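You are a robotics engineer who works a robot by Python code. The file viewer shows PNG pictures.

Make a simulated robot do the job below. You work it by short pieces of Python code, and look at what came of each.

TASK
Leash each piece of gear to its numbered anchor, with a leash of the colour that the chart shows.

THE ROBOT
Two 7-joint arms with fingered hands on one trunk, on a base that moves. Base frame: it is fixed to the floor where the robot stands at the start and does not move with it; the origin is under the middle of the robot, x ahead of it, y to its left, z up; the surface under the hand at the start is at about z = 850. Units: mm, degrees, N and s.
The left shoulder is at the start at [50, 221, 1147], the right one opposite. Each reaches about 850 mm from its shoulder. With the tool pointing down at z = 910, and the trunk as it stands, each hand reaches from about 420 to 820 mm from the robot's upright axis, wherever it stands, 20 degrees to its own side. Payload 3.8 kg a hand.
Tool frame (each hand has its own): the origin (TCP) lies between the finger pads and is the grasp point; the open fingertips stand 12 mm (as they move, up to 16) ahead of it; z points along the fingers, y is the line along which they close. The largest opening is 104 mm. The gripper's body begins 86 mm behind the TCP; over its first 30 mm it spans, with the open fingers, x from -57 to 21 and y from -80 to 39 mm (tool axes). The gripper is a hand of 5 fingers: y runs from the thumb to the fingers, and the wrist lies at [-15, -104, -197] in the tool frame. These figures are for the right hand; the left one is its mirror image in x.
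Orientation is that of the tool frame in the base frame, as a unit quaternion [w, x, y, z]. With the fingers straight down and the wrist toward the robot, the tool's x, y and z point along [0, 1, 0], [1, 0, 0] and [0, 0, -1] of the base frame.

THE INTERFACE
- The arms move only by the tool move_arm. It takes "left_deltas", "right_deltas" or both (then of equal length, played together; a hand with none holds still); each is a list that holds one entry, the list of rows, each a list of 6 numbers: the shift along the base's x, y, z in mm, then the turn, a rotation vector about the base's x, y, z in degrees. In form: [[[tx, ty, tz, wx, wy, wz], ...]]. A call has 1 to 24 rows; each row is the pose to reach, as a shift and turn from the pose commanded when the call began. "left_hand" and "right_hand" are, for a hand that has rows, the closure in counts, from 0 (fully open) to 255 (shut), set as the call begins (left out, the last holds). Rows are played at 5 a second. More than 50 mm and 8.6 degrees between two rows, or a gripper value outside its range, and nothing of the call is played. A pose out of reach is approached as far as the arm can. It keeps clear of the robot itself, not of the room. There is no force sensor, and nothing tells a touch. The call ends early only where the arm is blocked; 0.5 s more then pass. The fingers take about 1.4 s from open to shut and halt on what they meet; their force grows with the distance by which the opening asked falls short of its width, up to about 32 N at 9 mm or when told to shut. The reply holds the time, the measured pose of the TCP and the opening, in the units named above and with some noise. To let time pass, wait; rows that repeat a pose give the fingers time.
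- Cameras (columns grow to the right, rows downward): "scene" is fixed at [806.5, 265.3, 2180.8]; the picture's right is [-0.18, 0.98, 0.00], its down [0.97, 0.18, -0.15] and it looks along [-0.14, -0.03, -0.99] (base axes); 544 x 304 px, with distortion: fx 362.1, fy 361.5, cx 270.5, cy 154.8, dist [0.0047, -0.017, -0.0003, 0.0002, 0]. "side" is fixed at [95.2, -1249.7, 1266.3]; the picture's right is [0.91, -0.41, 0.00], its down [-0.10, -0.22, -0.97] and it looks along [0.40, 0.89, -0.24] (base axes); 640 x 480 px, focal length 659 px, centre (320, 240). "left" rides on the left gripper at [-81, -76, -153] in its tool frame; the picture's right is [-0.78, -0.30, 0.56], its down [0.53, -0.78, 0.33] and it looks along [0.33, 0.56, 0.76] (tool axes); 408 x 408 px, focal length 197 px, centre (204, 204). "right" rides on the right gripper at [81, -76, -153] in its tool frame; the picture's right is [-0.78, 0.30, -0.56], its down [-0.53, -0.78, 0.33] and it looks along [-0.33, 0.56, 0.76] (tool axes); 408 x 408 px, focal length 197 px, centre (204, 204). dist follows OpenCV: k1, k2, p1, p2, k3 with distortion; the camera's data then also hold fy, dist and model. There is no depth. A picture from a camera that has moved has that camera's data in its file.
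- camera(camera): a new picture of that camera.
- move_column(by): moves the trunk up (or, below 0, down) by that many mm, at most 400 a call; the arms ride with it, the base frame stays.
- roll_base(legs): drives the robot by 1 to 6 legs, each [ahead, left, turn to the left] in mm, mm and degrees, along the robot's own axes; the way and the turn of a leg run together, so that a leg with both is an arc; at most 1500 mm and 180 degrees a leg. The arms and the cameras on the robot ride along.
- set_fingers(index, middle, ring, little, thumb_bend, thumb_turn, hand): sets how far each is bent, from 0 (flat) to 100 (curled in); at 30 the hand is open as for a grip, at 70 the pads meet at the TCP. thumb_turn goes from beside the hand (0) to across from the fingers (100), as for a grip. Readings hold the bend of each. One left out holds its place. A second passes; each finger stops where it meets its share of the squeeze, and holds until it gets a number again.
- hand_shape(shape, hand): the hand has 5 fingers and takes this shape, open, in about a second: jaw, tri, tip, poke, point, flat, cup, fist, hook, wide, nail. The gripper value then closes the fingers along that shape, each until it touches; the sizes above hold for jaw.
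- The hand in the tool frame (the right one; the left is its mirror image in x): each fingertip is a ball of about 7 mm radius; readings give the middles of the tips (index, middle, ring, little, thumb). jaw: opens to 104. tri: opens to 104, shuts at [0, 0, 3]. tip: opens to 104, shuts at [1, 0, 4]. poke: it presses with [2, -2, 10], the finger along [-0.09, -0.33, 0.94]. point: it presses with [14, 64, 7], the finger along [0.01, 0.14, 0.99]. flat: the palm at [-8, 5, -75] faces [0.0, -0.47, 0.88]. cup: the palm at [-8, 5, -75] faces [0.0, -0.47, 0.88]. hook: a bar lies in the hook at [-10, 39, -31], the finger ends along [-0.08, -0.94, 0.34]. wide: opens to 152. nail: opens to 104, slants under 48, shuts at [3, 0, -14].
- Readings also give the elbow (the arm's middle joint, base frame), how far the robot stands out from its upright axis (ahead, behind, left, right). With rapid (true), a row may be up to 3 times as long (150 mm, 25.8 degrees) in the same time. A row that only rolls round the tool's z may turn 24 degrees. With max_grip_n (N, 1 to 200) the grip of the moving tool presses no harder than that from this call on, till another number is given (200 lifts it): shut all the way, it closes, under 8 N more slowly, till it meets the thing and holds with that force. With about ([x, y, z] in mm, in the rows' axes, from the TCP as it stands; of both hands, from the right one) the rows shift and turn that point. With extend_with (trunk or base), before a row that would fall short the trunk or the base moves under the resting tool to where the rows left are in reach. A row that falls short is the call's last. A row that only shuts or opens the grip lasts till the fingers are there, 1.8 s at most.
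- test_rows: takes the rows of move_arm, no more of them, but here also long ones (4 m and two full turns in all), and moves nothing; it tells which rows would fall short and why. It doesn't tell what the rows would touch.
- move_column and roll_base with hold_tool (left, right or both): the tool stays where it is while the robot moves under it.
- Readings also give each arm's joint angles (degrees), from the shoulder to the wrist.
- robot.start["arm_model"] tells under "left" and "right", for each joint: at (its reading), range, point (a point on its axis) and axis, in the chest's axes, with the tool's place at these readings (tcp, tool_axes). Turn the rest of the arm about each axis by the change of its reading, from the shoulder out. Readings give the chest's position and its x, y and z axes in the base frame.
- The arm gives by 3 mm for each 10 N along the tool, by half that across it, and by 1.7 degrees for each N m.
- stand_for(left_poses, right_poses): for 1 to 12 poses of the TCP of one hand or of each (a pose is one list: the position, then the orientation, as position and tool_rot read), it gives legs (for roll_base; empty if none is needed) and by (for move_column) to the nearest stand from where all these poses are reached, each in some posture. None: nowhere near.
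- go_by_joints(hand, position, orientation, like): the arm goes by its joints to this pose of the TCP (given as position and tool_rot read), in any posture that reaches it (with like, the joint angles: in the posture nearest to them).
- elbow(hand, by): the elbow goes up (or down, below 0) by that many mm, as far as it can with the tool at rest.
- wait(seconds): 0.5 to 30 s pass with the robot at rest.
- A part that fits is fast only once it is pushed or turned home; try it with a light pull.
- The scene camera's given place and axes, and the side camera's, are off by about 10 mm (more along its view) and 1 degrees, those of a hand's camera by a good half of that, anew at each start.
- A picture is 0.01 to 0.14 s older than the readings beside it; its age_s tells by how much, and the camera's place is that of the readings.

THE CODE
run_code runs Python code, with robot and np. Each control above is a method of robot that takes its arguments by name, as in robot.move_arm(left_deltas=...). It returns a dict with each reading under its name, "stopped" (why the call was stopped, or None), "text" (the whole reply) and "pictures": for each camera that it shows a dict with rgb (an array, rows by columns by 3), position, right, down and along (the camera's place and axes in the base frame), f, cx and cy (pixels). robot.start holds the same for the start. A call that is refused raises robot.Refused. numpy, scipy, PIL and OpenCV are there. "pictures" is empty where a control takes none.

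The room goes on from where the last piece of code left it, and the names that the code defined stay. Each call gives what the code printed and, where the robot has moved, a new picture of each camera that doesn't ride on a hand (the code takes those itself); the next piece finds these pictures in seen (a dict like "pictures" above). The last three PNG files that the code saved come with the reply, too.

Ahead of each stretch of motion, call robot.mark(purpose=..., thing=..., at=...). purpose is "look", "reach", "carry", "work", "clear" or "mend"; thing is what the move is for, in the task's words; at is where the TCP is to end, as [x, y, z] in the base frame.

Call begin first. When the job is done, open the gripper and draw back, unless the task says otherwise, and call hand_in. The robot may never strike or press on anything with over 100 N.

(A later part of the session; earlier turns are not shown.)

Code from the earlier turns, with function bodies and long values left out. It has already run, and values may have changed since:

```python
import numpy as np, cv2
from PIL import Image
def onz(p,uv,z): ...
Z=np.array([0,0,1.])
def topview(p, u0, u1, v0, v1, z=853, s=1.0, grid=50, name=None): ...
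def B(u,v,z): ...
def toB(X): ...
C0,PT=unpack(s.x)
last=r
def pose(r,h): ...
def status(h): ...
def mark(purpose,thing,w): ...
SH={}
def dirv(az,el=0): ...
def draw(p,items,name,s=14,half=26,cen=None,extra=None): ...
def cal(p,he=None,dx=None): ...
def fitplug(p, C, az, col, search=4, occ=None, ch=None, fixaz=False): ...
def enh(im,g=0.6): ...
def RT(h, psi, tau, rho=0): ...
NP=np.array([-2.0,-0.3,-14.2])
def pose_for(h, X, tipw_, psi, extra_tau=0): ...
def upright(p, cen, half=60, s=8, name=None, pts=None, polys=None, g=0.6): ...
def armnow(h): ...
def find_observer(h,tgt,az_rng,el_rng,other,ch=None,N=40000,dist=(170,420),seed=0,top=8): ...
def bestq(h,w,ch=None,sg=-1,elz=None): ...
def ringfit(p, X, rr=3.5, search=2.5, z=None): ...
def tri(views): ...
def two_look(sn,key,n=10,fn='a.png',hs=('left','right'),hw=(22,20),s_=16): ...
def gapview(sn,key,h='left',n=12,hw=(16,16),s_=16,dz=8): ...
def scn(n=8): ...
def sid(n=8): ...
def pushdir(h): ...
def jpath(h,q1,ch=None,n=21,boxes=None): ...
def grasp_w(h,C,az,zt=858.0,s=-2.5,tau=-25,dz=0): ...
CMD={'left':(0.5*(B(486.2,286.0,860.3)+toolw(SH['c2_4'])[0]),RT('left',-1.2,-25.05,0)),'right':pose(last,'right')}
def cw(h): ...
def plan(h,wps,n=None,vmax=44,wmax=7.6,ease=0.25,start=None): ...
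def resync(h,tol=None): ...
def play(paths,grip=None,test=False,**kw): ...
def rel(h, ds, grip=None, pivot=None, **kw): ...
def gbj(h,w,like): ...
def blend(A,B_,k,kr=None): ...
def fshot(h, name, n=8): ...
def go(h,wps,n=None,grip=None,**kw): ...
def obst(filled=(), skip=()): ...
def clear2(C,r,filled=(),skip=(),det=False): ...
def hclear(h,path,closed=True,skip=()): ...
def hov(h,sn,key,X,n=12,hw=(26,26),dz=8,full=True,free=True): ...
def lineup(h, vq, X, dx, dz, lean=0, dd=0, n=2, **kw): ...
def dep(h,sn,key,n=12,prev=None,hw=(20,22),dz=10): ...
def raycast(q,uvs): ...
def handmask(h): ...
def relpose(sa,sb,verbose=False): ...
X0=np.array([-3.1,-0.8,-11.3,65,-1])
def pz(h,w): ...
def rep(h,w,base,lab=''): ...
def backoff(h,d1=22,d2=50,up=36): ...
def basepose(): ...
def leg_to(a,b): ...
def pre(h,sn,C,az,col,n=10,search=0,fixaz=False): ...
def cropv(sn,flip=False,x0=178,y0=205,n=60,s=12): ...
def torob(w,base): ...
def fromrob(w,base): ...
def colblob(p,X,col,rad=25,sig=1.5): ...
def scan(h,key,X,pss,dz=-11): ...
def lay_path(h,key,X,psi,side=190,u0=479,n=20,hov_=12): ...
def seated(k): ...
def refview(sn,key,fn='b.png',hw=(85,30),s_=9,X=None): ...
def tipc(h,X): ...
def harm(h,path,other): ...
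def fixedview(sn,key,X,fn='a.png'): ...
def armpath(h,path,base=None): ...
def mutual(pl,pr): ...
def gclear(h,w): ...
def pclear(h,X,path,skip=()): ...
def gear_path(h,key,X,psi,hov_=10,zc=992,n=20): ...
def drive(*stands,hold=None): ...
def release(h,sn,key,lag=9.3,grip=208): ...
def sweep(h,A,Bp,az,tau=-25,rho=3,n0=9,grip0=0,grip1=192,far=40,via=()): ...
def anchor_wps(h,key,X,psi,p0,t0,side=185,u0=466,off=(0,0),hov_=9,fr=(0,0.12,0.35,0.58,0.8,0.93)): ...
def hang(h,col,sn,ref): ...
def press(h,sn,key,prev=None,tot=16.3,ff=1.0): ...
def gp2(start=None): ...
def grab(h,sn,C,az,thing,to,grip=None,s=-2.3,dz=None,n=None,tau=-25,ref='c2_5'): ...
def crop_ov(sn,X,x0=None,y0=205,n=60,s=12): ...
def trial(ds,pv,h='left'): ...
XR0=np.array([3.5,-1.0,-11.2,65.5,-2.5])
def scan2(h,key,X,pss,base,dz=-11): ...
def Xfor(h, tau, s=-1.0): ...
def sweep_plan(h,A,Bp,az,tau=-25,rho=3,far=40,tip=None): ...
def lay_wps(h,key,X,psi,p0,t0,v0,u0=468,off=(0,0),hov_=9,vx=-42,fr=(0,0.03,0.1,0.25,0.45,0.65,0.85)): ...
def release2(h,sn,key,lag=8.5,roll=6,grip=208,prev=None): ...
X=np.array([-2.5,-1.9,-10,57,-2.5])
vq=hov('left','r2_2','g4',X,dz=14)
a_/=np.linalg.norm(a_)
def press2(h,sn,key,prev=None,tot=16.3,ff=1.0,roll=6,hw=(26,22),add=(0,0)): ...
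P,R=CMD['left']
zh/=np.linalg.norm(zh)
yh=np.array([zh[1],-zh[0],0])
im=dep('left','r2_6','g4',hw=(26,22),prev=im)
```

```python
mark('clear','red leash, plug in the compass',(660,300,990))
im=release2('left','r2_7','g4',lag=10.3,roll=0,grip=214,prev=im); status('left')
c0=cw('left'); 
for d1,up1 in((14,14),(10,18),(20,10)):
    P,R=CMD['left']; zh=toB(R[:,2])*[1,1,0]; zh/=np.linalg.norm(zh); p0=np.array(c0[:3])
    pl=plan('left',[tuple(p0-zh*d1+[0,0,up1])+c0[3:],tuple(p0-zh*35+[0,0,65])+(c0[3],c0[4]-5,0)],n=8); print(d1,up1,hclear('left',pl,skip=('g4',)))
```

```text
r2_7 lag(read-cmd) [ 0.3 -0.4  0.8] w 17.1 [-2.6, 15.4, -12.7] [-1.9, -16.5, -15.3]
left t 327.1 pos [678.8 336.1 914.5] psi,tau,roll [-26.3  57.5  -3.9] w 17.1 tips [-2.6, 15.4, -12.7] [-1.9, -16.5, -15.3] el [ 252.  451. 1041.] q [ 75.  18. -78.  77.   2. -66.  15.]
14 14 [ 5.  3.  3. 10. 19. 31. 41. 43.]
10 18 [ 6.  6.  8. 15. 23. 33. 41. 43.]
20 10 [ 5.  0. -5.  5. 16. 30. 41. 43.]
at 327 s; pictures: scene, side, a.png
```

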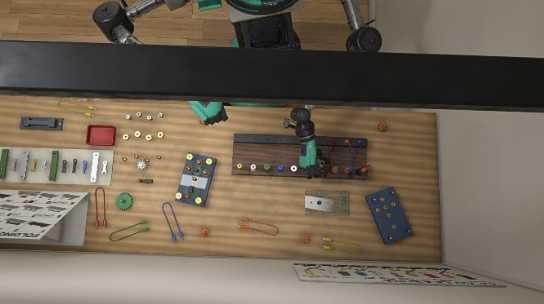

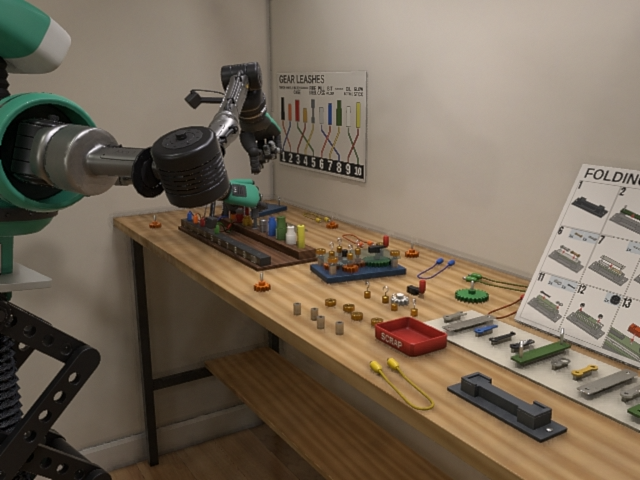

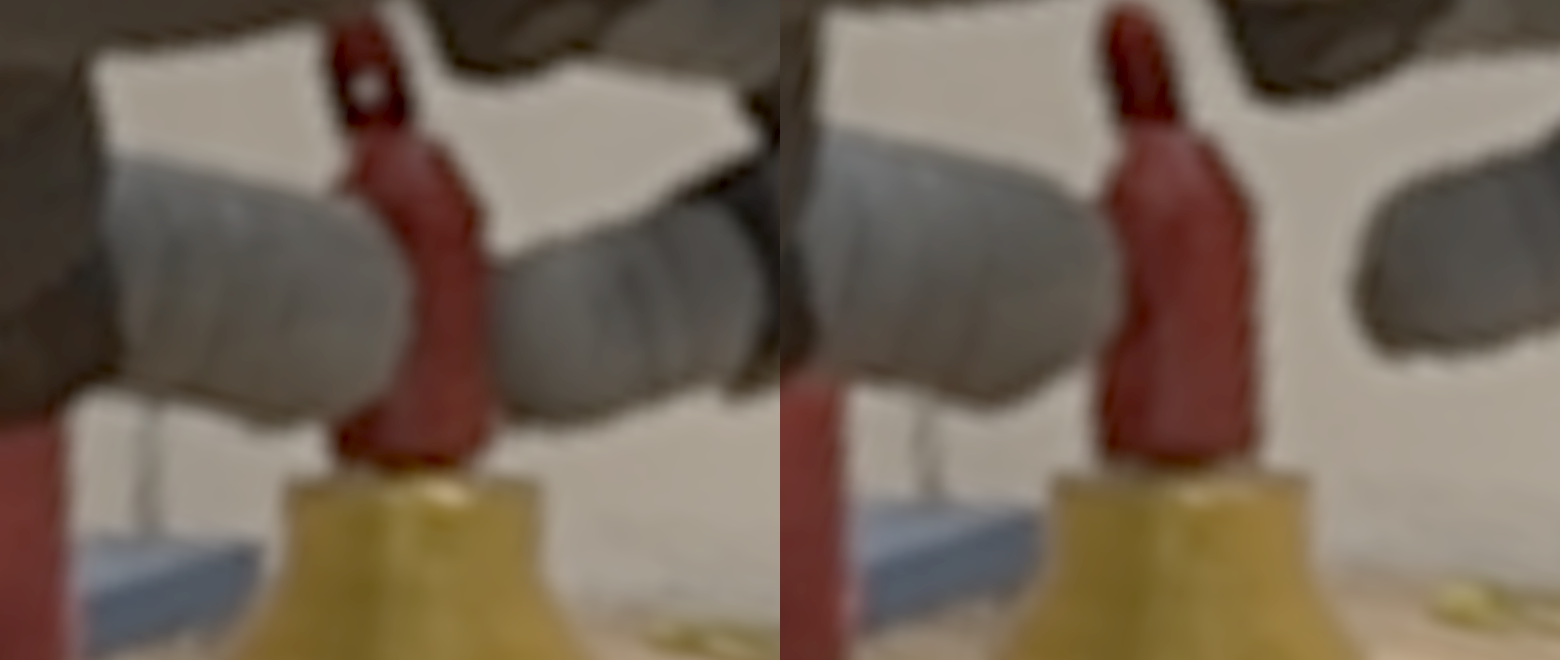

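```python
yA=B(921,366,857); yB=B(949,362,857)
for tau in(-25,-33):
    print('a4 left',tau); scan2('left','a4',Xfor('left',tau,-2),(-45,-55,-65,-75,-85,-95,-105),(10,90,-5),dz=-8.5)
print('g5 left'); scan2('left','g5',X0,(-10,-20,-30,-45,-60),(10,90,-5),dz=-8.5)
wA=grasp_w('left',B(895,368,857),-95); dn,sw=sweep_plan('left',yA,yB,-95,rho=8)
for base in[(170,130,0),(200,130,0),(200,130,-8),(230,130,0),(170,150,5)]:
    rep('left',wA,base,'pick'); rep('left',dn[-1],base,'sweep'); rep('left',(860,380,1225,-10,35,0),base,'high')
S=scn(16); Image.fromarray(enh(topview(S,720,1000,230,560,857,3,50),0.8)).save('a.png')
```

```text
a4 left -25
-45 [-3.6, 25.0, [563.0, 283.0, 905.0, 6.0], 4.4] ([32, 65, -50, 126, -12, -63, 11], 18, [178, 553, 1023]) cam [385. 268. 880.]
-55 [-9.0, 25.0, [563.0, 283.0, 905.0, 6.0], 3.8] ([17, 67, -33, 126, -10, -48, 4], 18, [146, 563, 1022]) cam [377. 300. 880.]
-65 [-9.0, 25.0, [563.0, 283.0, 905.0, 6.0], 2.3] ([3, 66, -17, 125, -1, -32, -9], 19, [120, 567, 1019]) cam [375. 332. 880.]
-75 [-1.4, 25.0, [563.0, 283.0, 905.0, 6.0], 2.2] ([-2, 70, -11, 122, 15, -19, -24], 22, [113, 576, 1036]) cam [378. 365. 880.]
-85 [0.3, 21.0, [563.0, 379.0, 905.0, 6.0], 2.2] ([-6, 68, -4, 118, 72, -14, -85], 26, [105, 574, 1029]) cam [387. 397. 880.]
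-95 [-1.3, 21.0, [563.0, 379.0, 905.0, 6.0], 2.2] ([-4, 66, -3, 112, 112, -24, -127], 32, [108, 570, 1023]) cam [401. 426. 880.]
-105 [-6.6, 22.0, [563.0, 379.0, 905.0, 6.0], 2.2] ([2, 55, 2, 105, 112, -45, -136], 36, [113, 543, 976]) cam [420. 453. 880.]
a4 left -33
-45 [-2.4, 25.0, [563.0, 283.0, 905.0, 6.0], 4.4] ([34, 67, -48, 126, 0, -61, 10], 18, [179, 558, 1034]) cam [385. 268. 903.]
-55 [-8.9, 25.0, [563.0, 283.0, 905.0, 6.0], 3.9] ([19, 68, -31, 126, 5, -47, 0], 18, [151, 566, 1032]) cam [377. 300. 903.]
-65 [-8.9, 25.0, [563.0, 283.0, 905.0, 6.0], 2.4] ([7, 68, -17, 125, 17, -34, -18], 19, [128, 569, 1027]) cam [374. 333. 903.]
-75 [-2.4, 25.0, [563.0, 283.0, 905.0, 6.0], 2.3] ([0, 66, -7, 122, 43, -26, -47], 22, [115, 569, 1021]) cam [378. 365. 903.]
-85 [0.3, 21.0, [563.0, 379.0, 905.0, 6.0], 2.3] ([0, 69, -6, 117, 77, -22, -81], 27, [118, 576, 1038]) cam [386. 397. 903.]
-95 [-1.3, 21.0, [563.0, 379.0, 905.0, 6.0], 2.3] ([3, 68, -6, 111, 105, -30, -112], 33, [122, 573, 1032]) cam [401. 427. 903.]
-105 [-7.7, 22.0, [563.0, 379.0, 905.0, 6.0], 2.3] ([9, 67, -10, 104, 118, -41, -129], 40, [135, 568, 1027]) cam [420. 453. 903.]
g5 left
-10 [29.4, 2.0, [673.0, 186.0, 927.0, 10.0], 30.9] ([47, 9, -31, 84, -39, -86, -9], 29, [283, 321, 936]) cam [564. 129. 932.]
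-20 [30.0, 2.0, [673.0, 186.0, 927.0, 10.0], 31.7] ([43, 15, -31, 92, -32, -80, -14], 35, [268, 349, 925]) cam [539. 151. 932.]
-30 [32.5, 21.0, [673.0, 331.0, 930.0, 6.0], 39.2] ([68, 41, -70, 99, -2, -79, 10], 36, [304, 459, 1036]) cam [518. 176. 932.]
-45 [24.1, 21.0, [673.0, 331.0, 942.0, 3.0], 53.1] ([63, 50, -66, 105, 1, -63, 4], 39, [274, 496, 1037]) cam [495. 220. 932.]
-60 [15.5, 21.0, [673.0, 331.0, 942.0, 3.0], 55.4] ([55, 56, -57, 107, 9, -44, -9], 37, [244, 522, 1034]) cam [485. 268. 932.]
gap 28.2
pick (170, 130, 0) l q[68, 24, -34, 38, 68, -56, -5] m36 el[471, 453, 1032] wr[800, 472, 1017] | q[98, -4, 128, 38, 106, 55, 131] m18 el[514, 352, 1128] wr[800, 472, 1017]
sweep (170, 130, 0) l q[70, 13, -1, 36, 35, -74, -7] m34 el[485, 415, 1037] wr[809, 475, 1055] | q[100, -4, 126, 36, 97, 61, 143] m19 el[514, 356, 1142] wr[809, 475, 1055]
high (170, 130, 0) l q[129, 23, -102, 55, 72, -80, 7] m35 el[463, 440, 1287] wr[740, 299, 1395] | q[95, -8, 4, 55, 151, 96, 149] m12 el[511, 313, 1158] wr[740, 299, 1395]
pick (200, 130, 0) l q[65, 35, -47, 55, 77, -53, 6] m53 el[472, 502, 1026] wr[800, 472, 1017] | q[104, -10, 131, 55, 111, 57, 121] m12 el[542, 321, 1156] wr[800, 472, 1017]
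sweep (200, 130, 0) l q[66, 32, -37, 54, 68, -67, 9] m47 el[481, 489, 1028] wr[809, 475, 1055] | q[109, -9, 134, 54, 96, 60, 132] m13 el[541, 329, 1180] wr[809, 475, 1055]
high (200, 130, 0) l q[134, 29, -105, 67, 74, -81, 13] m33 el[474, 467, 1298] wr[740, 299, 1395] | q[90, -11, 5, 67, 147, 101, 144] m12 el[540, 301, 1134] wr[740, 299, 1395]
pick (200, 130, -8) l q[57, 51, -46, 67, 81, -49, 11] m64 el[475, 529, 1031] wr[800, 472, 1017] | q[106, -7, 127, 67, 116, 61, 114] m16 el[569, 291, 1168] wr[800, 472, 1017]
sweep (200, 130, -8) l q[57, 47, -35, 66, 74, -66, 14] m49 el[483, 516, 1026] wr[809, 475, 1055] | q[111, -5, 130, 66, 101, 62, 124] m17 el[567, 300, 1194] wr[809, 475, 1055]
high (200, 130, -8) l q[140, 41, -111, 77, 73, -84, 15] m30 el[487, 486, 1297] wr[740, 299, 1395] | q[87, -8, 13, 77, 139, 103, 137] m11 el[564, 269, 1118] wr[740, 299, 1395]
pick (230, 130, 0) l q[63, 44, -54, 68, 80, -49, 13] m65 el[477, 536, 1031] wr[800, 472, 1017] | q[67, 46, -61, 68, -95, 46, -166] m5 el[479, 542, 1045] wr[800, 472, 1017]
sweep (230, 130, 0) l q[62, 40, -42, 67, 74, -65, 15] m49 el[484, 524, 1026] wr[809, 475, 1055] | q[69, 45, -57, 67, -97, 59, -163] m8 el[486, 539, 1052] wr[809, 475, 1055]
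high (230, 130, 0) l q[139, 33, -109, 76, 76, -83, 17] m31 el[484, 488, 1308] wr[740, 299, 1395] | q[86, -14, 7, 76, 143, 105, 140] m9 el[565, 285, 1116] wr[740, 299, 1395]
pick (170, 150, 5) l q[74, 4, 3, 22, 33, -59, -16] m19 el[477, 419, 1056] wr[800, 472, 1017] | q[93, -5, 128, 22, 100, 51, 143] m17 el[491, 397, 1103] wr[800, 472, 1017]
sweep (170, 150, 5) l q[82, 4, 2, 14, 29, -65, -12] m11 el[486, 422, 1095] wr[809, 475, 1055] | q[87, -3, 74, 14, 141, 64, 160] m11 el[488, 414, 1101] wr[809, 475, 1055]
high (170, 150, 5) l q[124, 11, -92, 44, 66, -81, 4] m34 el[461, 425, 1274] wr[740, 299, 1395] | q[100, -15, 4, 44, 150, 91, 154] m8 el[489, 328, 1184] wr[740, 299, 1395]
at 327 s; pictures: a.png
```

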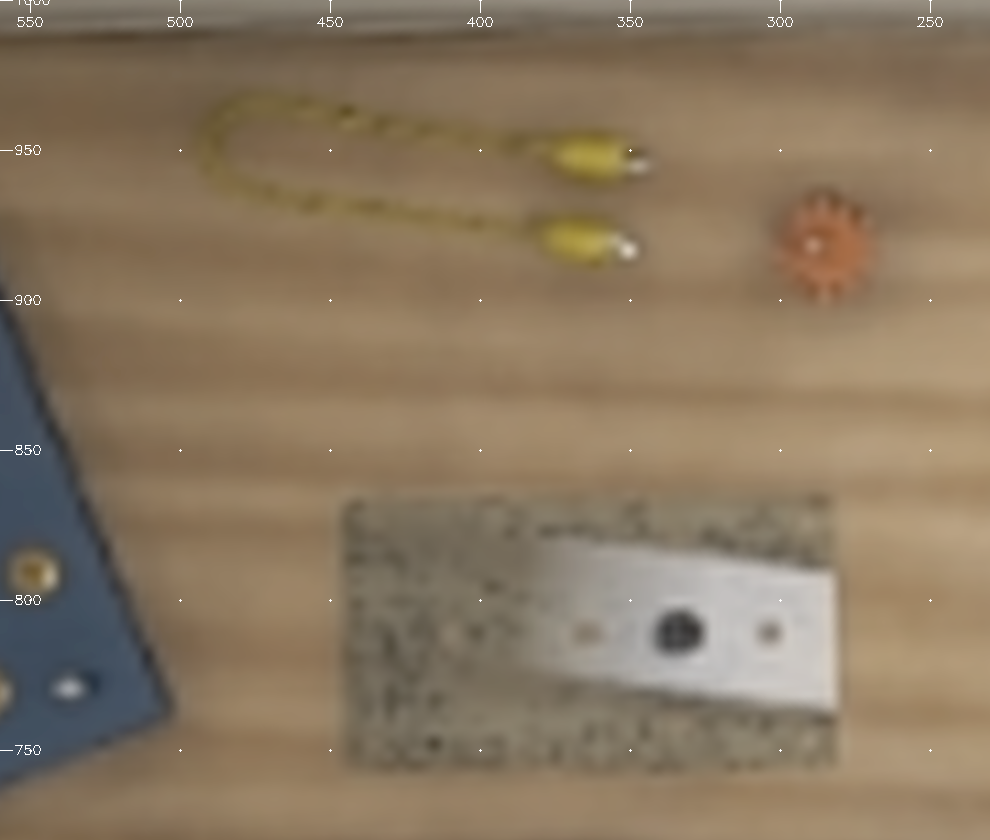

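```python
SY=np.array([232,112,10.]); b0=basepose(); wt=fromrob(torob((868,380,1030,-5,-15,0),SY),b0); print(np.round(wt))
pl=plan('left',[tuple(p0-zh*8+[0,0,19])+c0[3:],tuple(p0-zh*30+[0,0,62])+(c0[3],c0[4]-6,0),wt],n=17,ease=0.2); print(hclear('left',pl,skip=('g4',))); ok=play({'left':pl},test=True)
print(harm('left',pl,armnow('right')))
assert ok
play({'left':pl}); status('left')
mark('reach','yellow leash',(921,366,875))
drive(SY); status('left')
p=fshot('left','y1_0',10); q=cal(p)
A,azA,e1=fitplug(q,yA,-95,'y',4); Bp,azB,e2=fitplug(q,yB,-95,'y',4); print(toB(A).round(1),azA,e1,toB(Bp).round(1),azB,e2)
Image.fromarray(np.hstack([cv2.resize(p['rgb'],(792,792),interpolation=cv2.INTER_CUBIC),draw(q,[(A+9*dirv(azA),dirv(azA)),(Bp+9*dirv(azB),dirv(azB))],None,12,33)])).save('a.png')
```

```text
[ 629.  411. 1030.   -1.  -15.    0.]
[ 6.  9. 23. 44. 57. 69. 79. 87. 86. 84. 81. 78. 77. 77. 80. 83. 83.]
17 rows: every row is in reach
[197, 188, 172, 170, 169, 167, 171, 180, 194, 211, 232, 256, 282, 311, 336, 349, 351]
left t 330.8 pos [ 630.   410.9 1030.7] psi,tau,roll [ -1.1 -15.1   0.2] w 16.8 tips [-2.8, 14.9, -12.9] [-1.9, -16.5, -15.3] el [ 231.  501. 1073.] q [ 76.  26. -36.  69.  59. -81.  14.]
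legs [[217.0, -35.0, -4.0]] base [229.8 109.4  10.2] stands out [731.0, 381.0, 413.0, 573.0]
left t 333.3 pos [ 869.1  382.1 1030.6] psi,tau,roll [ -5. -15.  -0.] w 16.8 tips [-2.8, 14.9, -12.9] [-1.9, -16.5, -15.3] el [ 480.  499. 1074.] q [ 76.  27. -36.  69.  59. -80.  14.]
y1_0 read-cmd [-0.8 -0.3  0.1]
[920.3 365.7 857. ] -97.67581661424322 0.04509036123201836 [947.9 361.8 857. ] -97.870811843345 0.03654273986871182
at 333 s; pictures: scene, side, a.png
```

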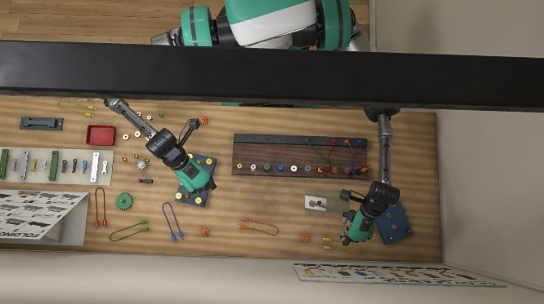

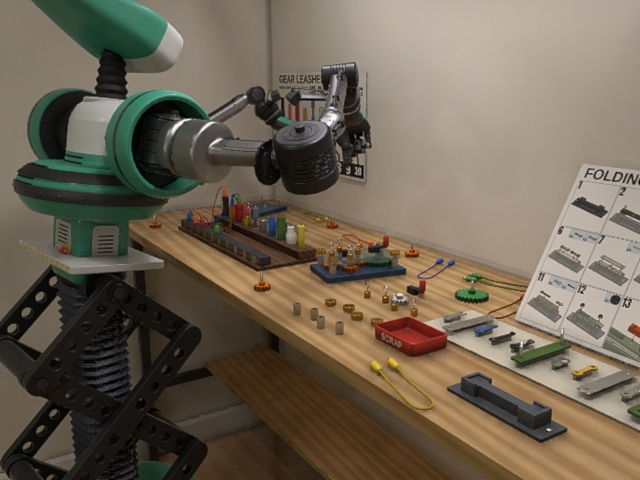

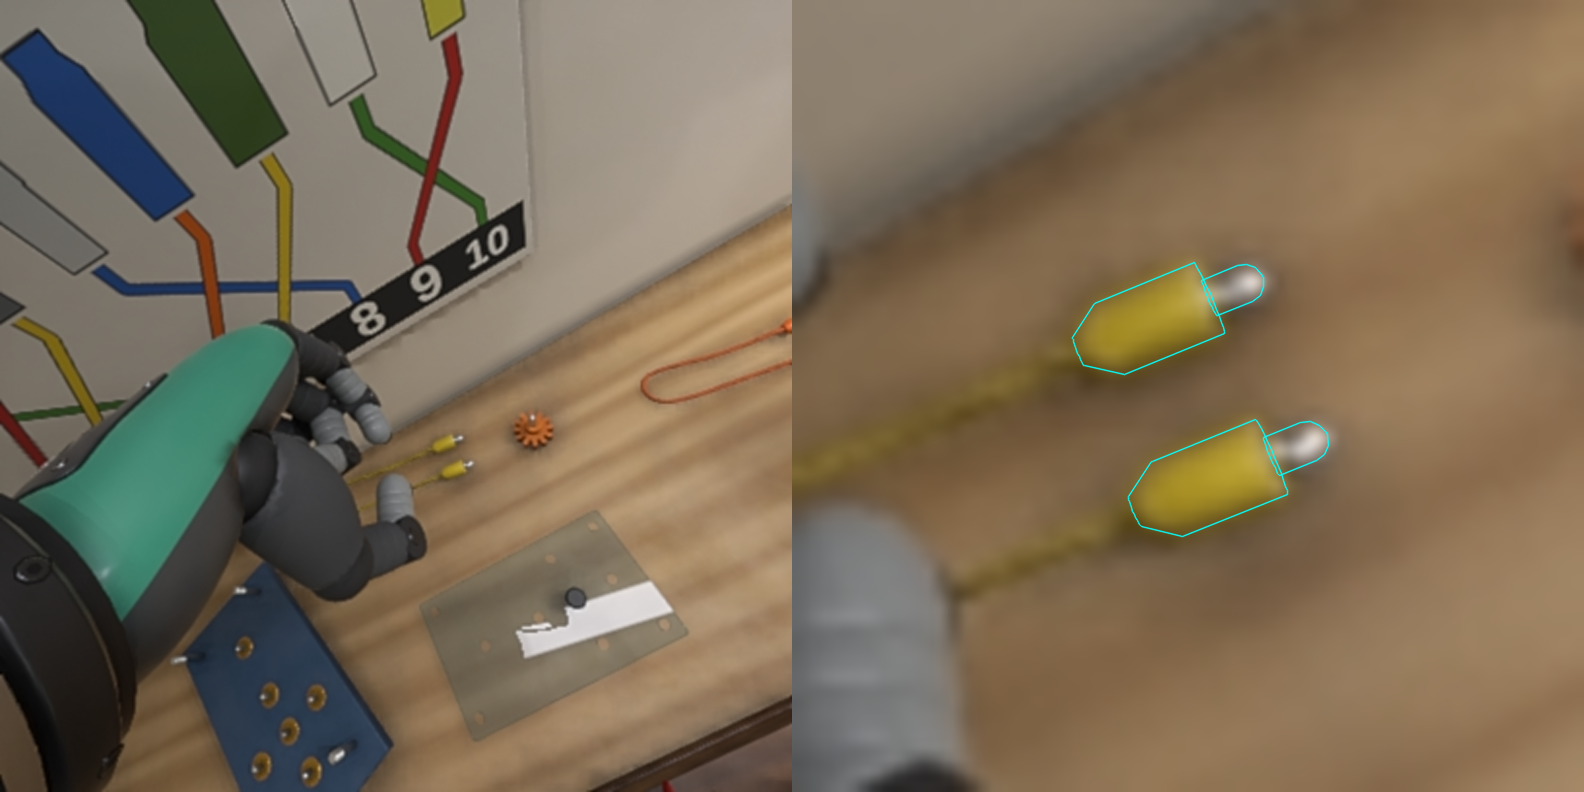

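```python
az=-97.7; dn,sw=sweep_plan('left',A,Bp,az,rho=6,far=-14); sw[0]=tuple(np.array(dn[-1])+np.r_[toB(-5.5*dirv(az+90)),0,0,0])
dn=[tuple(np.array(w_)+np.r_[toB(-0.7*dirv(az+90)),0,0,0]) for w_ in dn]
p1=plan('left',dn,n=10); p2=plan('left',sw,n=5,start=p1[-1])
print([toB(P_+R_@np.array([-0.3,57.5,2.3])).round().tolist() for P_,R_ in p1+p2]); print(hclear('left',p1+p2,closed=False))
assert play({'left':p1+p2},test=True)
play({'left':p1+p2},grip={'left':0}); status('left')
A2=A-27*dirv(az+90); w=grasp_w('left',A2,az,dz=17,s=-0.8)
go('left',[tuple(np.array(sw[-1])+[4,0,14,0,0,-1]),tuple(0.4*np.array(sw[-1])+0.6*np.array(w)+[0,0,12,0,0,0]),w],n=9,grip=194); status('left')
C,az=pre('left','y1_1',A2,az,'y',search=4)
```

```text
gap 27.9
[[926.0, 376.0, 1026.0], [928.0, 374.0, 1011.0], [930.0, 371.0, 988.0], [932.0, 368.0, 965.0], [933.0, 367.0, 942.0], [934.0, 366.0, 920.0], [934.0, 366.0, 898.0], [934.0, 366.0, 876.0], [934.0, 366.0, 862.0], [934.0, 366.0, 859.0], [932.0, 366.0, 859.0], [924.0, 367.0, 859.0], [917.0, 368.0, 859.0], [909.0, 369.0, 859.0], [907.0, 369.0, 859.0]]
[51. 50. 47. 46. 44. 44. 39. 17.  3.  0.  0.  0.  0.  0.  0.]
15 rows: every row is in reach
left t 336.8 pos [850.9 378.3 866.6] psi,tau,roll [ -7.8 -24.7   6.2] w 93.7 tips [-1.8, 54.0, 3.8] [0.0, -60.2, 1.4] el [ 453.  486. 1006.] q [ 61.  25. -33.  61.  64. -71.   4.]
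left t 339.3 pos [893.9 366.9 861. ] psi,tau,roll [ -7.9 -24.7   0.4] w 24.3 tips [-1.5, 19.9, -14.3] [-2.1, -19.6, -13.8] el [ 478.  463. 1018.] q [ 65.  18. -32.  49.  64. -63.  -4.]
y1_1 read-cmd [-0.3  0.5 -0.5]
plug [878.6 369.3 857. ] -226.6 rms 0.072 tips [913.7 367.9 874.7] [874.5 372.5 874.6]
at 341 s; pictures: scene, side, a.png
```

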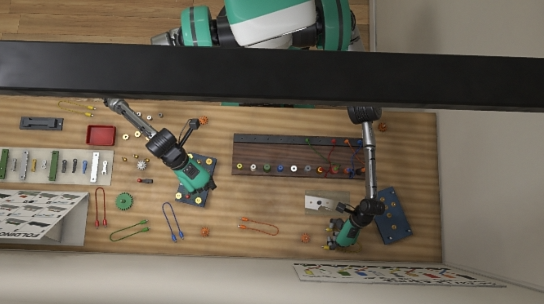

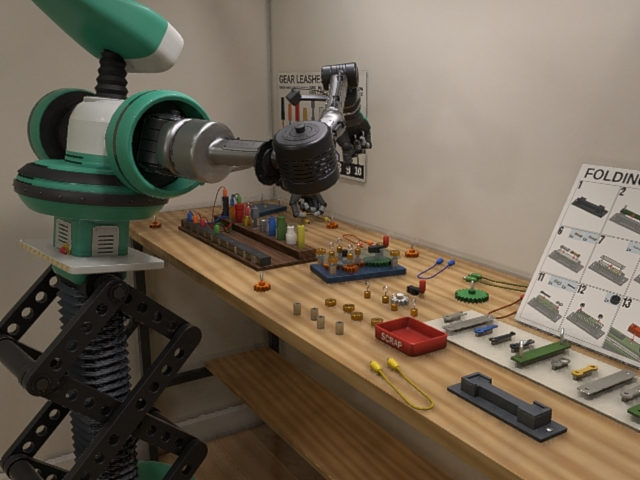

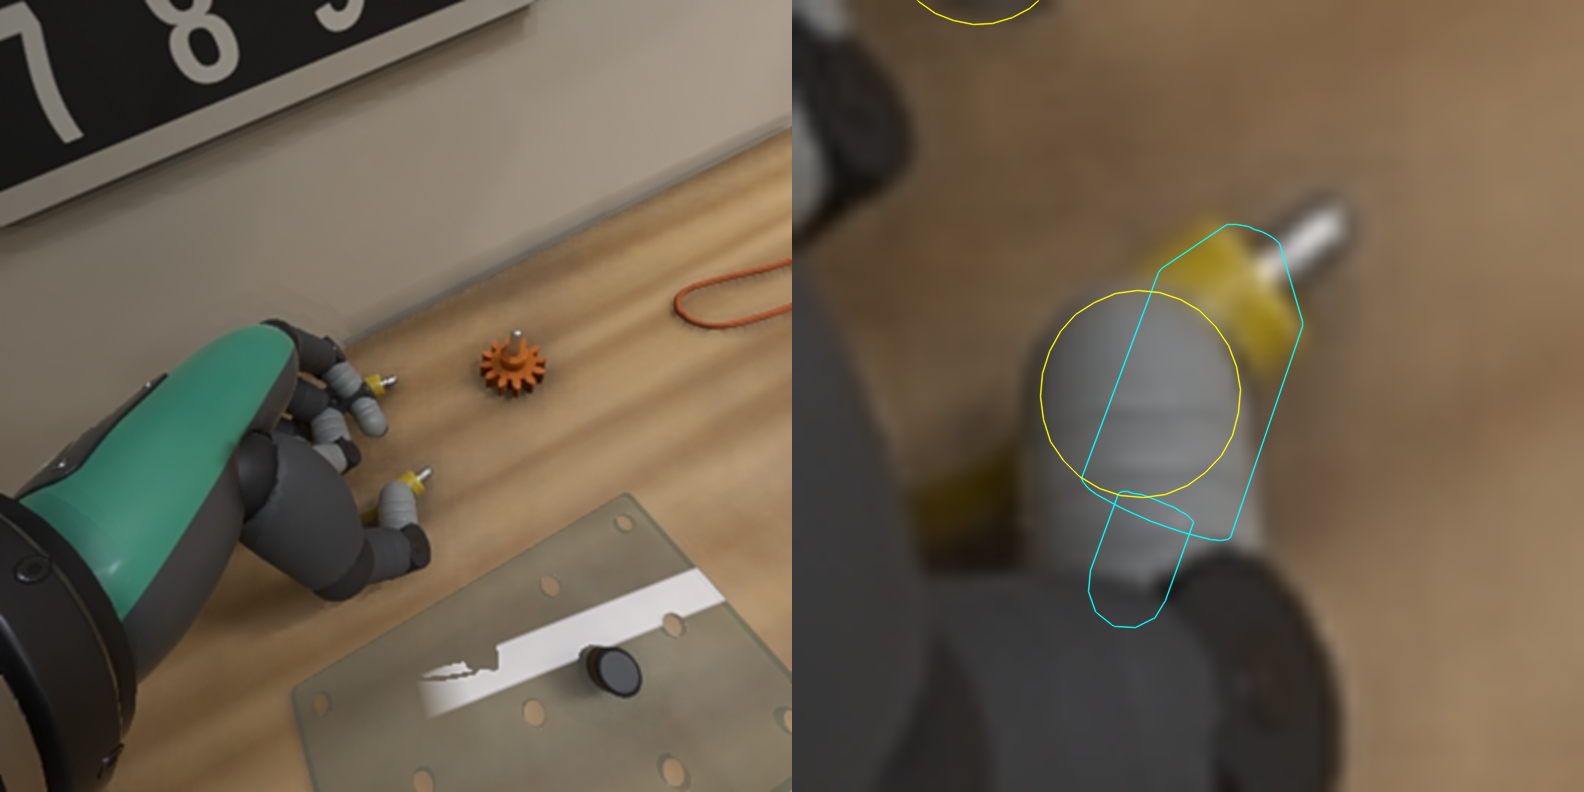

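```python
p=SH['y1_1']; q=cal(p); s_=792/408
F_=onz(q,((415.5)/s_-0.25,(480)/s_-0.25),857); T_=onz(q,((431.5)/s_-0.25,(467.5)/s_-0.25),857); d_=T_-F_; az=np.degrees(np.arctan2(*toB(d_)[1::-1])); C=F_-9*dirv(az); print(toB(F_),toB(T_),az,toB(C))
S=scn(24); print([ (toB(x[0]).round(1),x[1],x[2]) for x in [fitplug(S,C,az,'y',3)]])
im=enh(topview(S,840,980,300,440,857,5.65,20),0.8)
Image.fromarray(np.hstack([draw(q,[(C+9*dirv(az),dirv(az))],None,12,33)[:791],im[:791]])).save('a.png')
```

```text
[884.5  361.34 857.  ] [886.25 351.5  857.  ] -79.92614685819596 [882.92 370.21 857.  ]
[(array([881.6, 371.6, 857. ]), np.float64(-78.83110478523811), np.float64(0.025050398071953105))]
at 341 s; pictures: a.png
```

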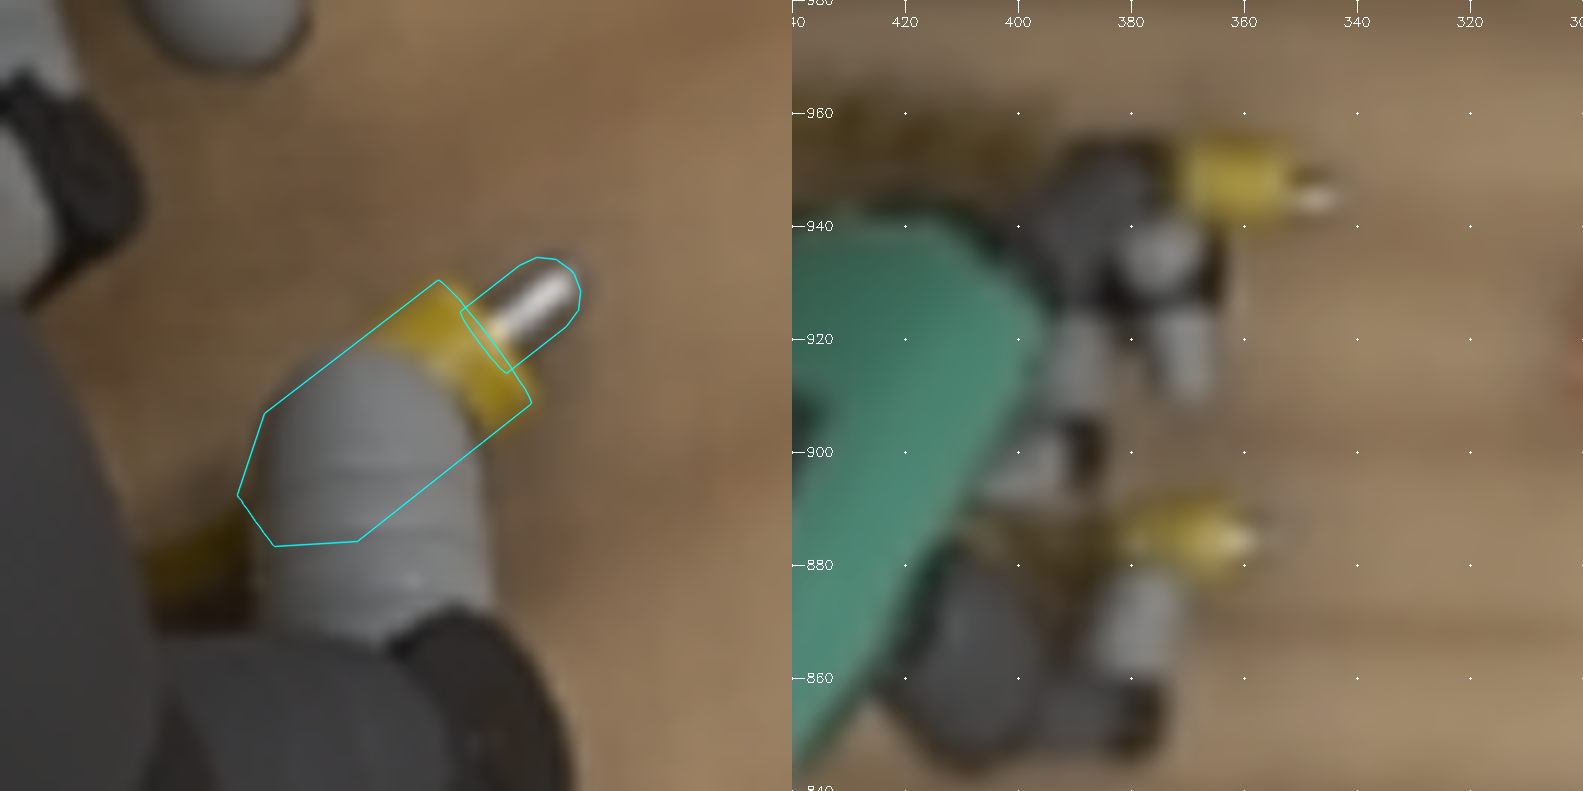

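```python
def grasp_w(h,C,az,zt=858.0,s=-2.5,tau=-25,dz=0,rho=0):
    psi=az+90 if h=='left' else az-90; psi=(psi+180)%360-180
    R=RT(h,psi,tau,rho); n_=NP*[1 if h=='left' else -1,1,1]
    T=C+s*dirv(az); T[2]=zt+dz
    return tuple(toB(T-R@n_))+(psi,tau,rho)
az=-79; w=grasp_w('left',C,az,s=-1.2,dz=12,rho=3)
go('left',[w],n=4,grip=198); status('left')
C,az=pre('left','y1_2',C,az,'y')
```

```text
left t 342.2 pos [883.3 365.4 856.2] psi,tau,roll [ 11.2 -24.9   2.4] w 24.0 tips [-2.1, 19.4, -14.3] [-2.1, -19.6, -13.8] el [444. 481. 990.] q [ 58.  24. -36.  68.  50. -60.  29.]
y1_2 read-cmd [-0.2 -1.7 -0. ]
plug [884.1 371.1 857. ] -80.2 rms 0.061 tips [901.9 374.6 869.2] [863.7 366.9 870.6]
at 342 s; pictures: scene, side, a.png
```

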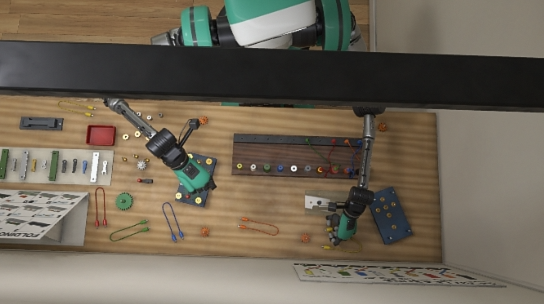

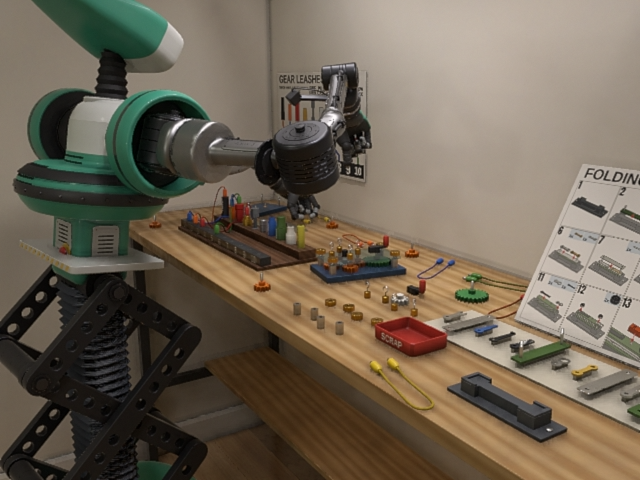

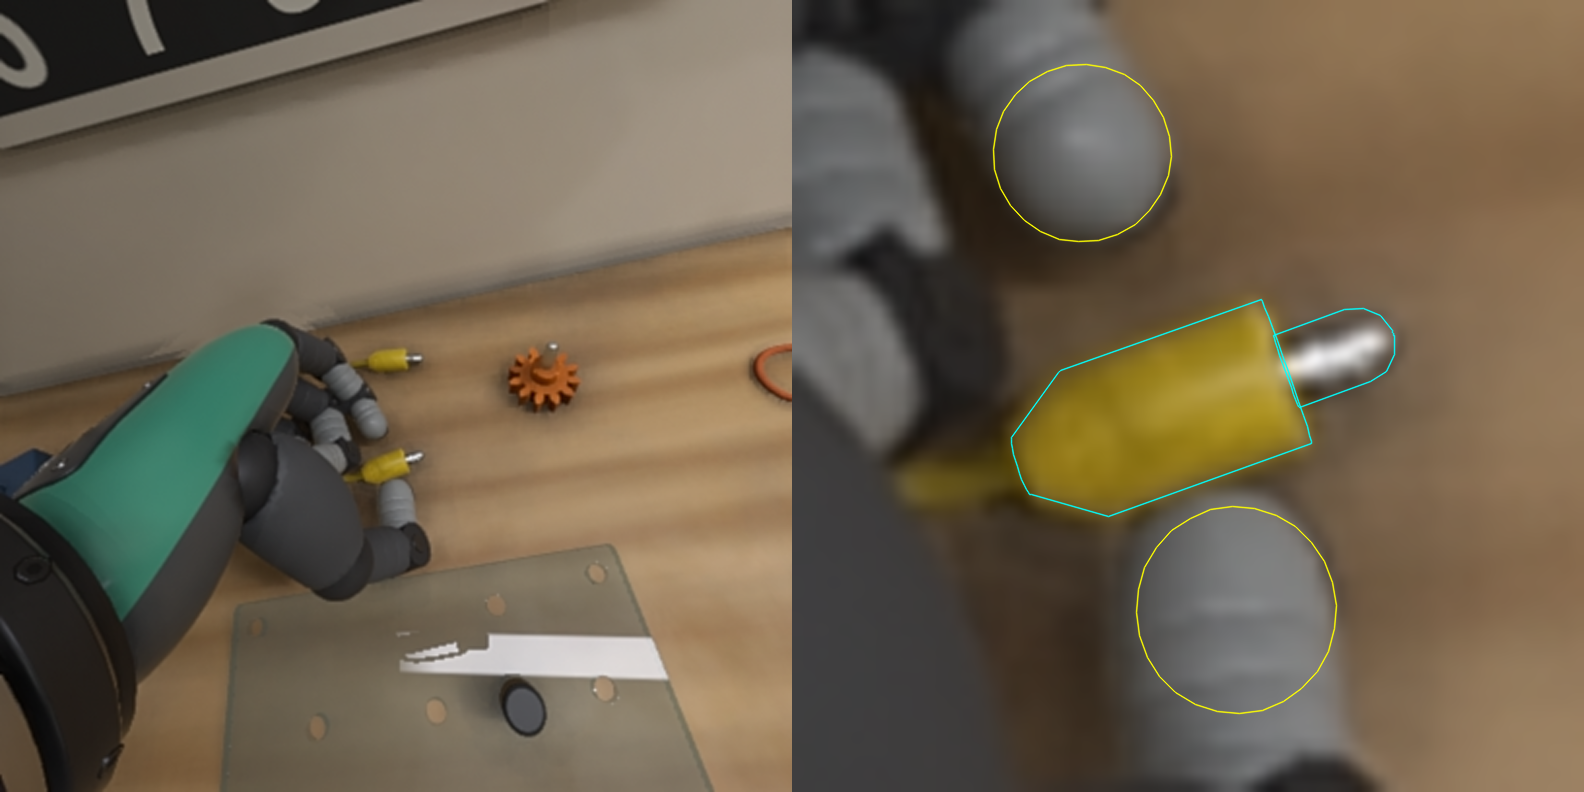

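```python
def grab(h,sn,C,az,thing,to,grip=None,s=-1.3,dz=0,n=None,tau=-25,rho=0):
    w=grasp_w(h,C,az,s=s,tau=tau,dz=dz,rho=rho)
    go(h,[w],n=n or (4 if grip else 3),grip=grip); status(h)
    rel(h,[(0,0,0)],grip=255,max_grip_n=5); status(h)
    for k in range(3):
        if last[h+'_grip_width']<8.6: break
        rel(h,[(0,0,0.6)]*2); status(h)
    SH[sn+'_at']=dict(C=C,az=az,cmd=CMD[h],read=pose(last,h))
    if last[h+'_grip_width']>=8.6 or last[h+'_grip_width']<3: raise RuntimeError('grip not as expected')
    mark('carry',thing,to)
    rel(h,[(0,0,5),(0,0,12),(0,0,20),(0,0,28)]); status(h)
    p=fshot(h,sn); Xe=Xfor(h,tau,s); x0=178 if h=='right' else 170
    Image.fromarray(cv2.resize(p['rgb'],(612,612),interpolation=cv2.INTER_CUBIC)).save('a.png')
    Image.fromarray(np.hstack([crop_ov('c2_5',X0) if h=='left' else crop_ov('r1_5',XR0,178),crop_ov(sn,Xe,x0)])).save('b.png'); print('X',Xe.round(1)); return Xe
wa=pose_for('left',X0,PT['a4']+Z*9,-84)
X=grab('left','y1_3',C,az,'yellow leash, first plug to anchor 4',wa,s=-1.2,dz=-0.2,rho=2)
```

```text
left t 343.2 pos [884.8 368.4 844.4] psi,tau,roll [ 10.1 -25.1   2.1] w 24.0 tips [-2.1, 19.4, -14.3] [-2.5, -18.5, -15.0] el [445. 478. 990.] q [ 57.  24. -36.  65.  51. -58.  26.]
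left t 344.5 pos [884.6 368.5 844. ] psi,tau,roll [ 10.1 -25.1   2.2] w 7.8 tips [-3.4, 8.9, -13.9] [-2.5, -13.1, -16.0] el [445. 478. 990.] q [ 57.  24. -36.  65.  51. -58.  26.]
left t 345.7 pos [885.6 367.8 871.7] psi,tau,roll [ 10.1 -25.1   2. ] w 6.4 tips [-3.4, 8.9, -13.9] [-2.5, -13.1, -16.0] el [448. 484. 996.] q [ 59.  24. -36.  68.  51. -62.  28.]
y1_3 read-cmd [ 0.4 -0.3 -0.2]
X [ -3.3  -0.8 -11.2  65.   -1. ]
at 346 s; pictures: scene, side, a.png, b.png
```

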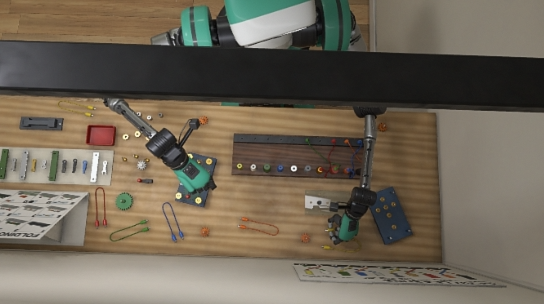

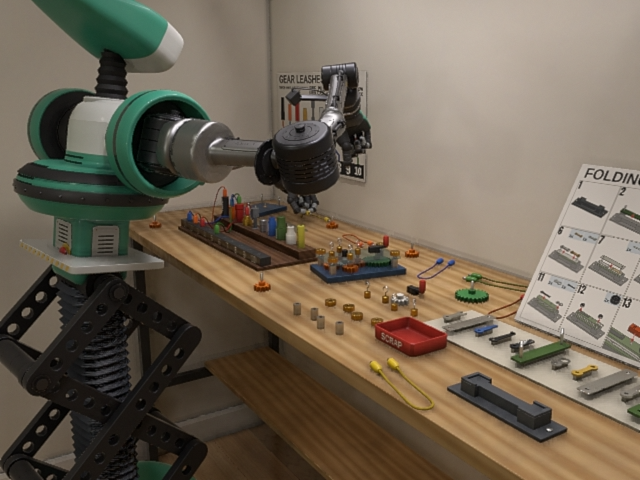

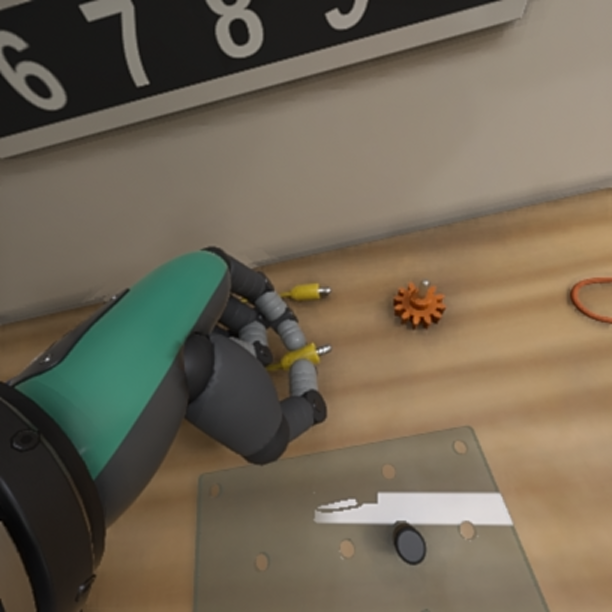

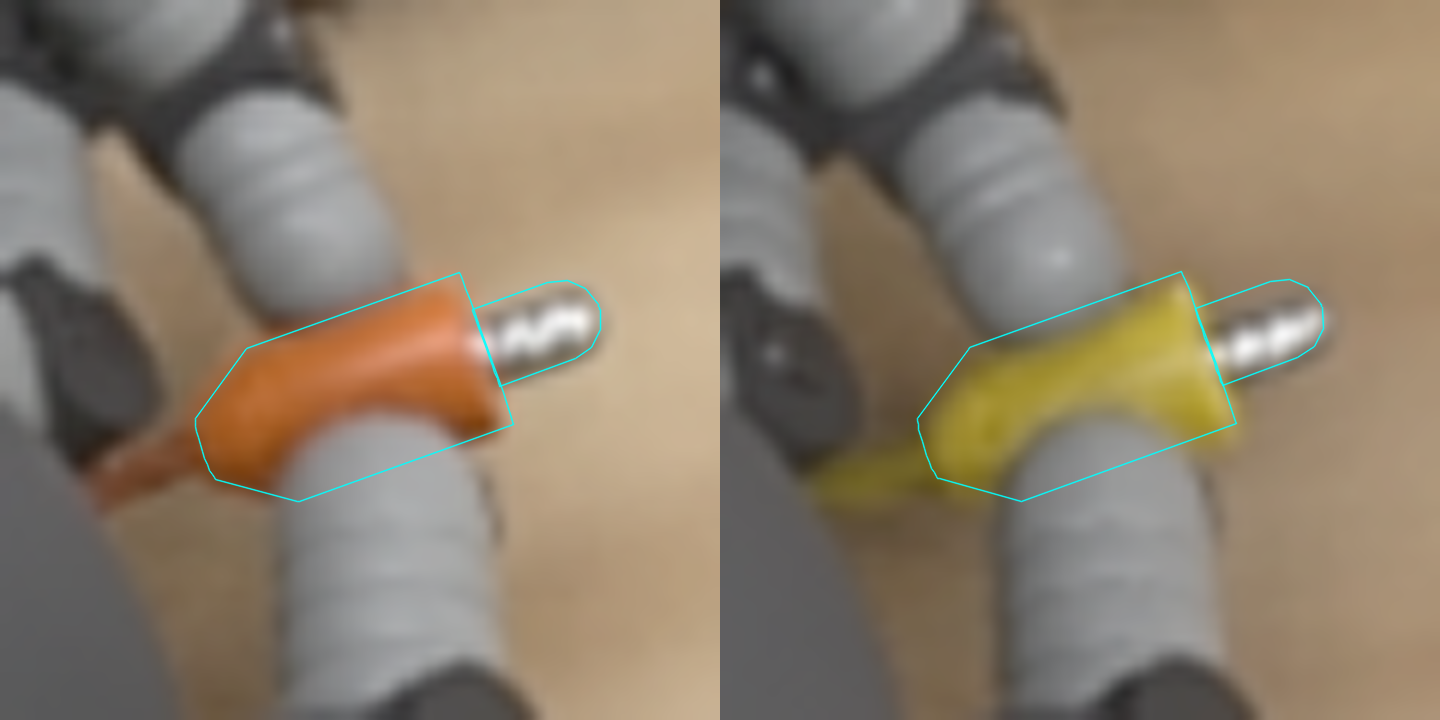

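```python
X=np.array([-3.6,-1.0,-11.1,65.5,-1]); b0=basepose()
for S4 in[(30,65,10),(10,65,5),(10,90,0)]:
    for w in[(462,150,1222,-15,35,0),(462,150,1122,-20,30,0),(462,245,1054,-28,32,0),(550,256,980,-55,48,0),pose_for('left',X,PT['a4']-Z*8,-84)]: rep('left',w,S4,str(np.round(w[:5])))
S4=np.array([10,70,6.]); wlay=(462,150,1224,-15,35,0); wc=fromrob(torob(wlay,S4),b0); print(np.round(wc))
pl=plan('left',[(895,372,985,6,-12,0),(900,370,1125,0,14,0),(820,310,1226,-8,32,0),wc],n=22,ease=0.22); print(len(pl),hclear('left',pl)); play({'left':pl},test=True); print(harm('left',pl,armnow('right')))
```

```text
[ 462  150 1222  -15   35] (30, 65, 10) l q[146, 18, -94, 102, 88, -96, 43] m19 el[221, 387, 1358] wr[335, 80, 1392] | q[146, 18, -94, 102, -92, 96, -137] m19 el[221, 387, 1358] wr[335, 80, 1392]
[ 462  150 1122  -20   30] (30, 65, 10) l q[140, 24, -100, 116, 82, -84, 52] m27 el[233, 417, 1331] wr[335, 105, 1300] | q[140, 24, -100, 116, -98, 84, -128] m27 el[233, 417, 1331] wr[335, 105, 1300]
[ 462  245 1054  -28   32] (30, 65, 10) l q[84, 42, -61, 132, 47, -102, 25] m11 el[239, 505, 1105] wr[327, 213, 1229] | q[84, 42, -61, 132, -133, 102, -155] m11 el[239, 505, 1105] wr[327, 213, 1229]
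[550 256 980 -55  48] (30, 65, 10) l q[60, 46, -55, 125, 30, -69, -13] m18 el[189, 514, 1025] wr[378, 263, 1123] | q[127, 47, -124, 125, -146, 46, -153] m18 el[204, 519, 1236] wr[378, 263, 1123]
[574. 331. 889. -84.  66.] (30, 65, 10) l q[39, 63, -49, 110, 82, -15, -94] m34 el[93, 553, 1024] wr[391, 418, 983] | q[39, 63, -49, 110, -98, 15, 86] m34 el[93, 553, 1024] wr[391, 418, 983]
[ 462  150 1222  -15   35] (10, 65, 5) l q[149, 22, -99, 102, 89, -94, 43] m20 el[215, 385, 1363] wr[335, 80, 1392] | q[149, 22, -99, 102, -91, 94, -137] m20 el[215, 385, 1363] wr[335, 80, 1392]
[ 462  150 1122  -20   30] (10, 65, 5) l q[139, 28, -101, 116, 80, -87, 51] m27 el[240, 420, 1318] wr[335, 105, 1300] | q[139, 28, -101, 116, -100, 87, -129] m27 el[240, 420, 1318] wr[335, 105, 1300]
[ 462  245 1054  -28   32] (10, 65, 5) l q[80, 46, -55, 132, 46, -103, 23] m11 el[239, 499, 1092] wr[327, 213, 1229] | q[80, 46, -55, 132, -134, 103, -157] m11 el[239, 499, 1092] wr[327, 213, 1229]
[550 256 980 -55  48] (10, 65, 5) l q[54, 49, -47, 125, 30, -69, -14] m18 el[187, 510, 1018] wr[378, 263, 1123] | q[127, 52, -126, 125, -146, 47, -155] m17 el[202, 521, 1228] wr[378, 263, 1123]
[574. 331. 889. -84.  66.] (10, 65, 5) l q[29, 65, -38, 110, 83, -15, -95] m34 el[92, 551, 1023] wr[391, 418, 983] | q[29, 65, -38, 110, -97, 15, 85] m34 el[92, 551, 1023] wr[391, 418, 983]
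[ 462  150 1222  -15   35] (10, 90, 0) l q[149, 22, -99, 103, 89, -98, 46] m17 el[242, 394, 1362] wr[335, 80, 1392] | q[149, 22, -99, 103, -91, 98, -134] m17 el[242, 394, 1362] wr[335, 80, 1392]
[ 462  150 1122  -20   30] (10, 90, 0) l q[139, 29, -101, 117, 80, -90, 55] m24 el[268, 427, 1319] wr[335, 105, 1300] | q[139, 29, -101, 117, -100, 90, -125] m25 el[268, 427, 1319] wr[335, 105, 1300]
[ 462  245 1054  -28   32] (10, 90, 0) l q[87, 50, -62, 135, 50, -103, 31] m9 el[267, 518, 1121] wr[327, 213, 1229] | q[87, 50, -62, 135, -130, 103, -149] m9 el[267, 518, 1121] wr[327, 213, 1229]
[550 256 980 -55  48] (10, 90, 0) l q[52, 52, -45, 129, 27, -73, -10] m14 el[212, 528, 1019] wr[378, 263, 1123] | q[123, 58, -121, 129, -146, 54, -156] m14 el[228, 544, 1208] wr[378, 263, 1123]
[574. 331. 889. -84.  66.] (10, 90, 0) l q[16, 67, -27, 115, 64, -13, -76] m28 el[105, 575, 1027] wr[391, 418, 983] | q[16, 67, -27, 115, -116, 13, 104] m28 el[105, 575, 1027] wr[391, 418, 983]
[ 675.  222. 1224.  -11.   35.    0.]
22 [ 28.  35.  42.  39.  36.  33.  31.  29.  28.  28.  33.  49.  69.  94. 122. 152. 182. 211. 236. 252. 258. 259.]
22 rows: every row is in reach
[344, 341, 336, 328, 319, 311, 302, 295, 289, 281, 273, 260, 247, 234, 220, 195, 171, 152, 140, 134, 132, 132]
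at 346 s; pictures: scene, side
```

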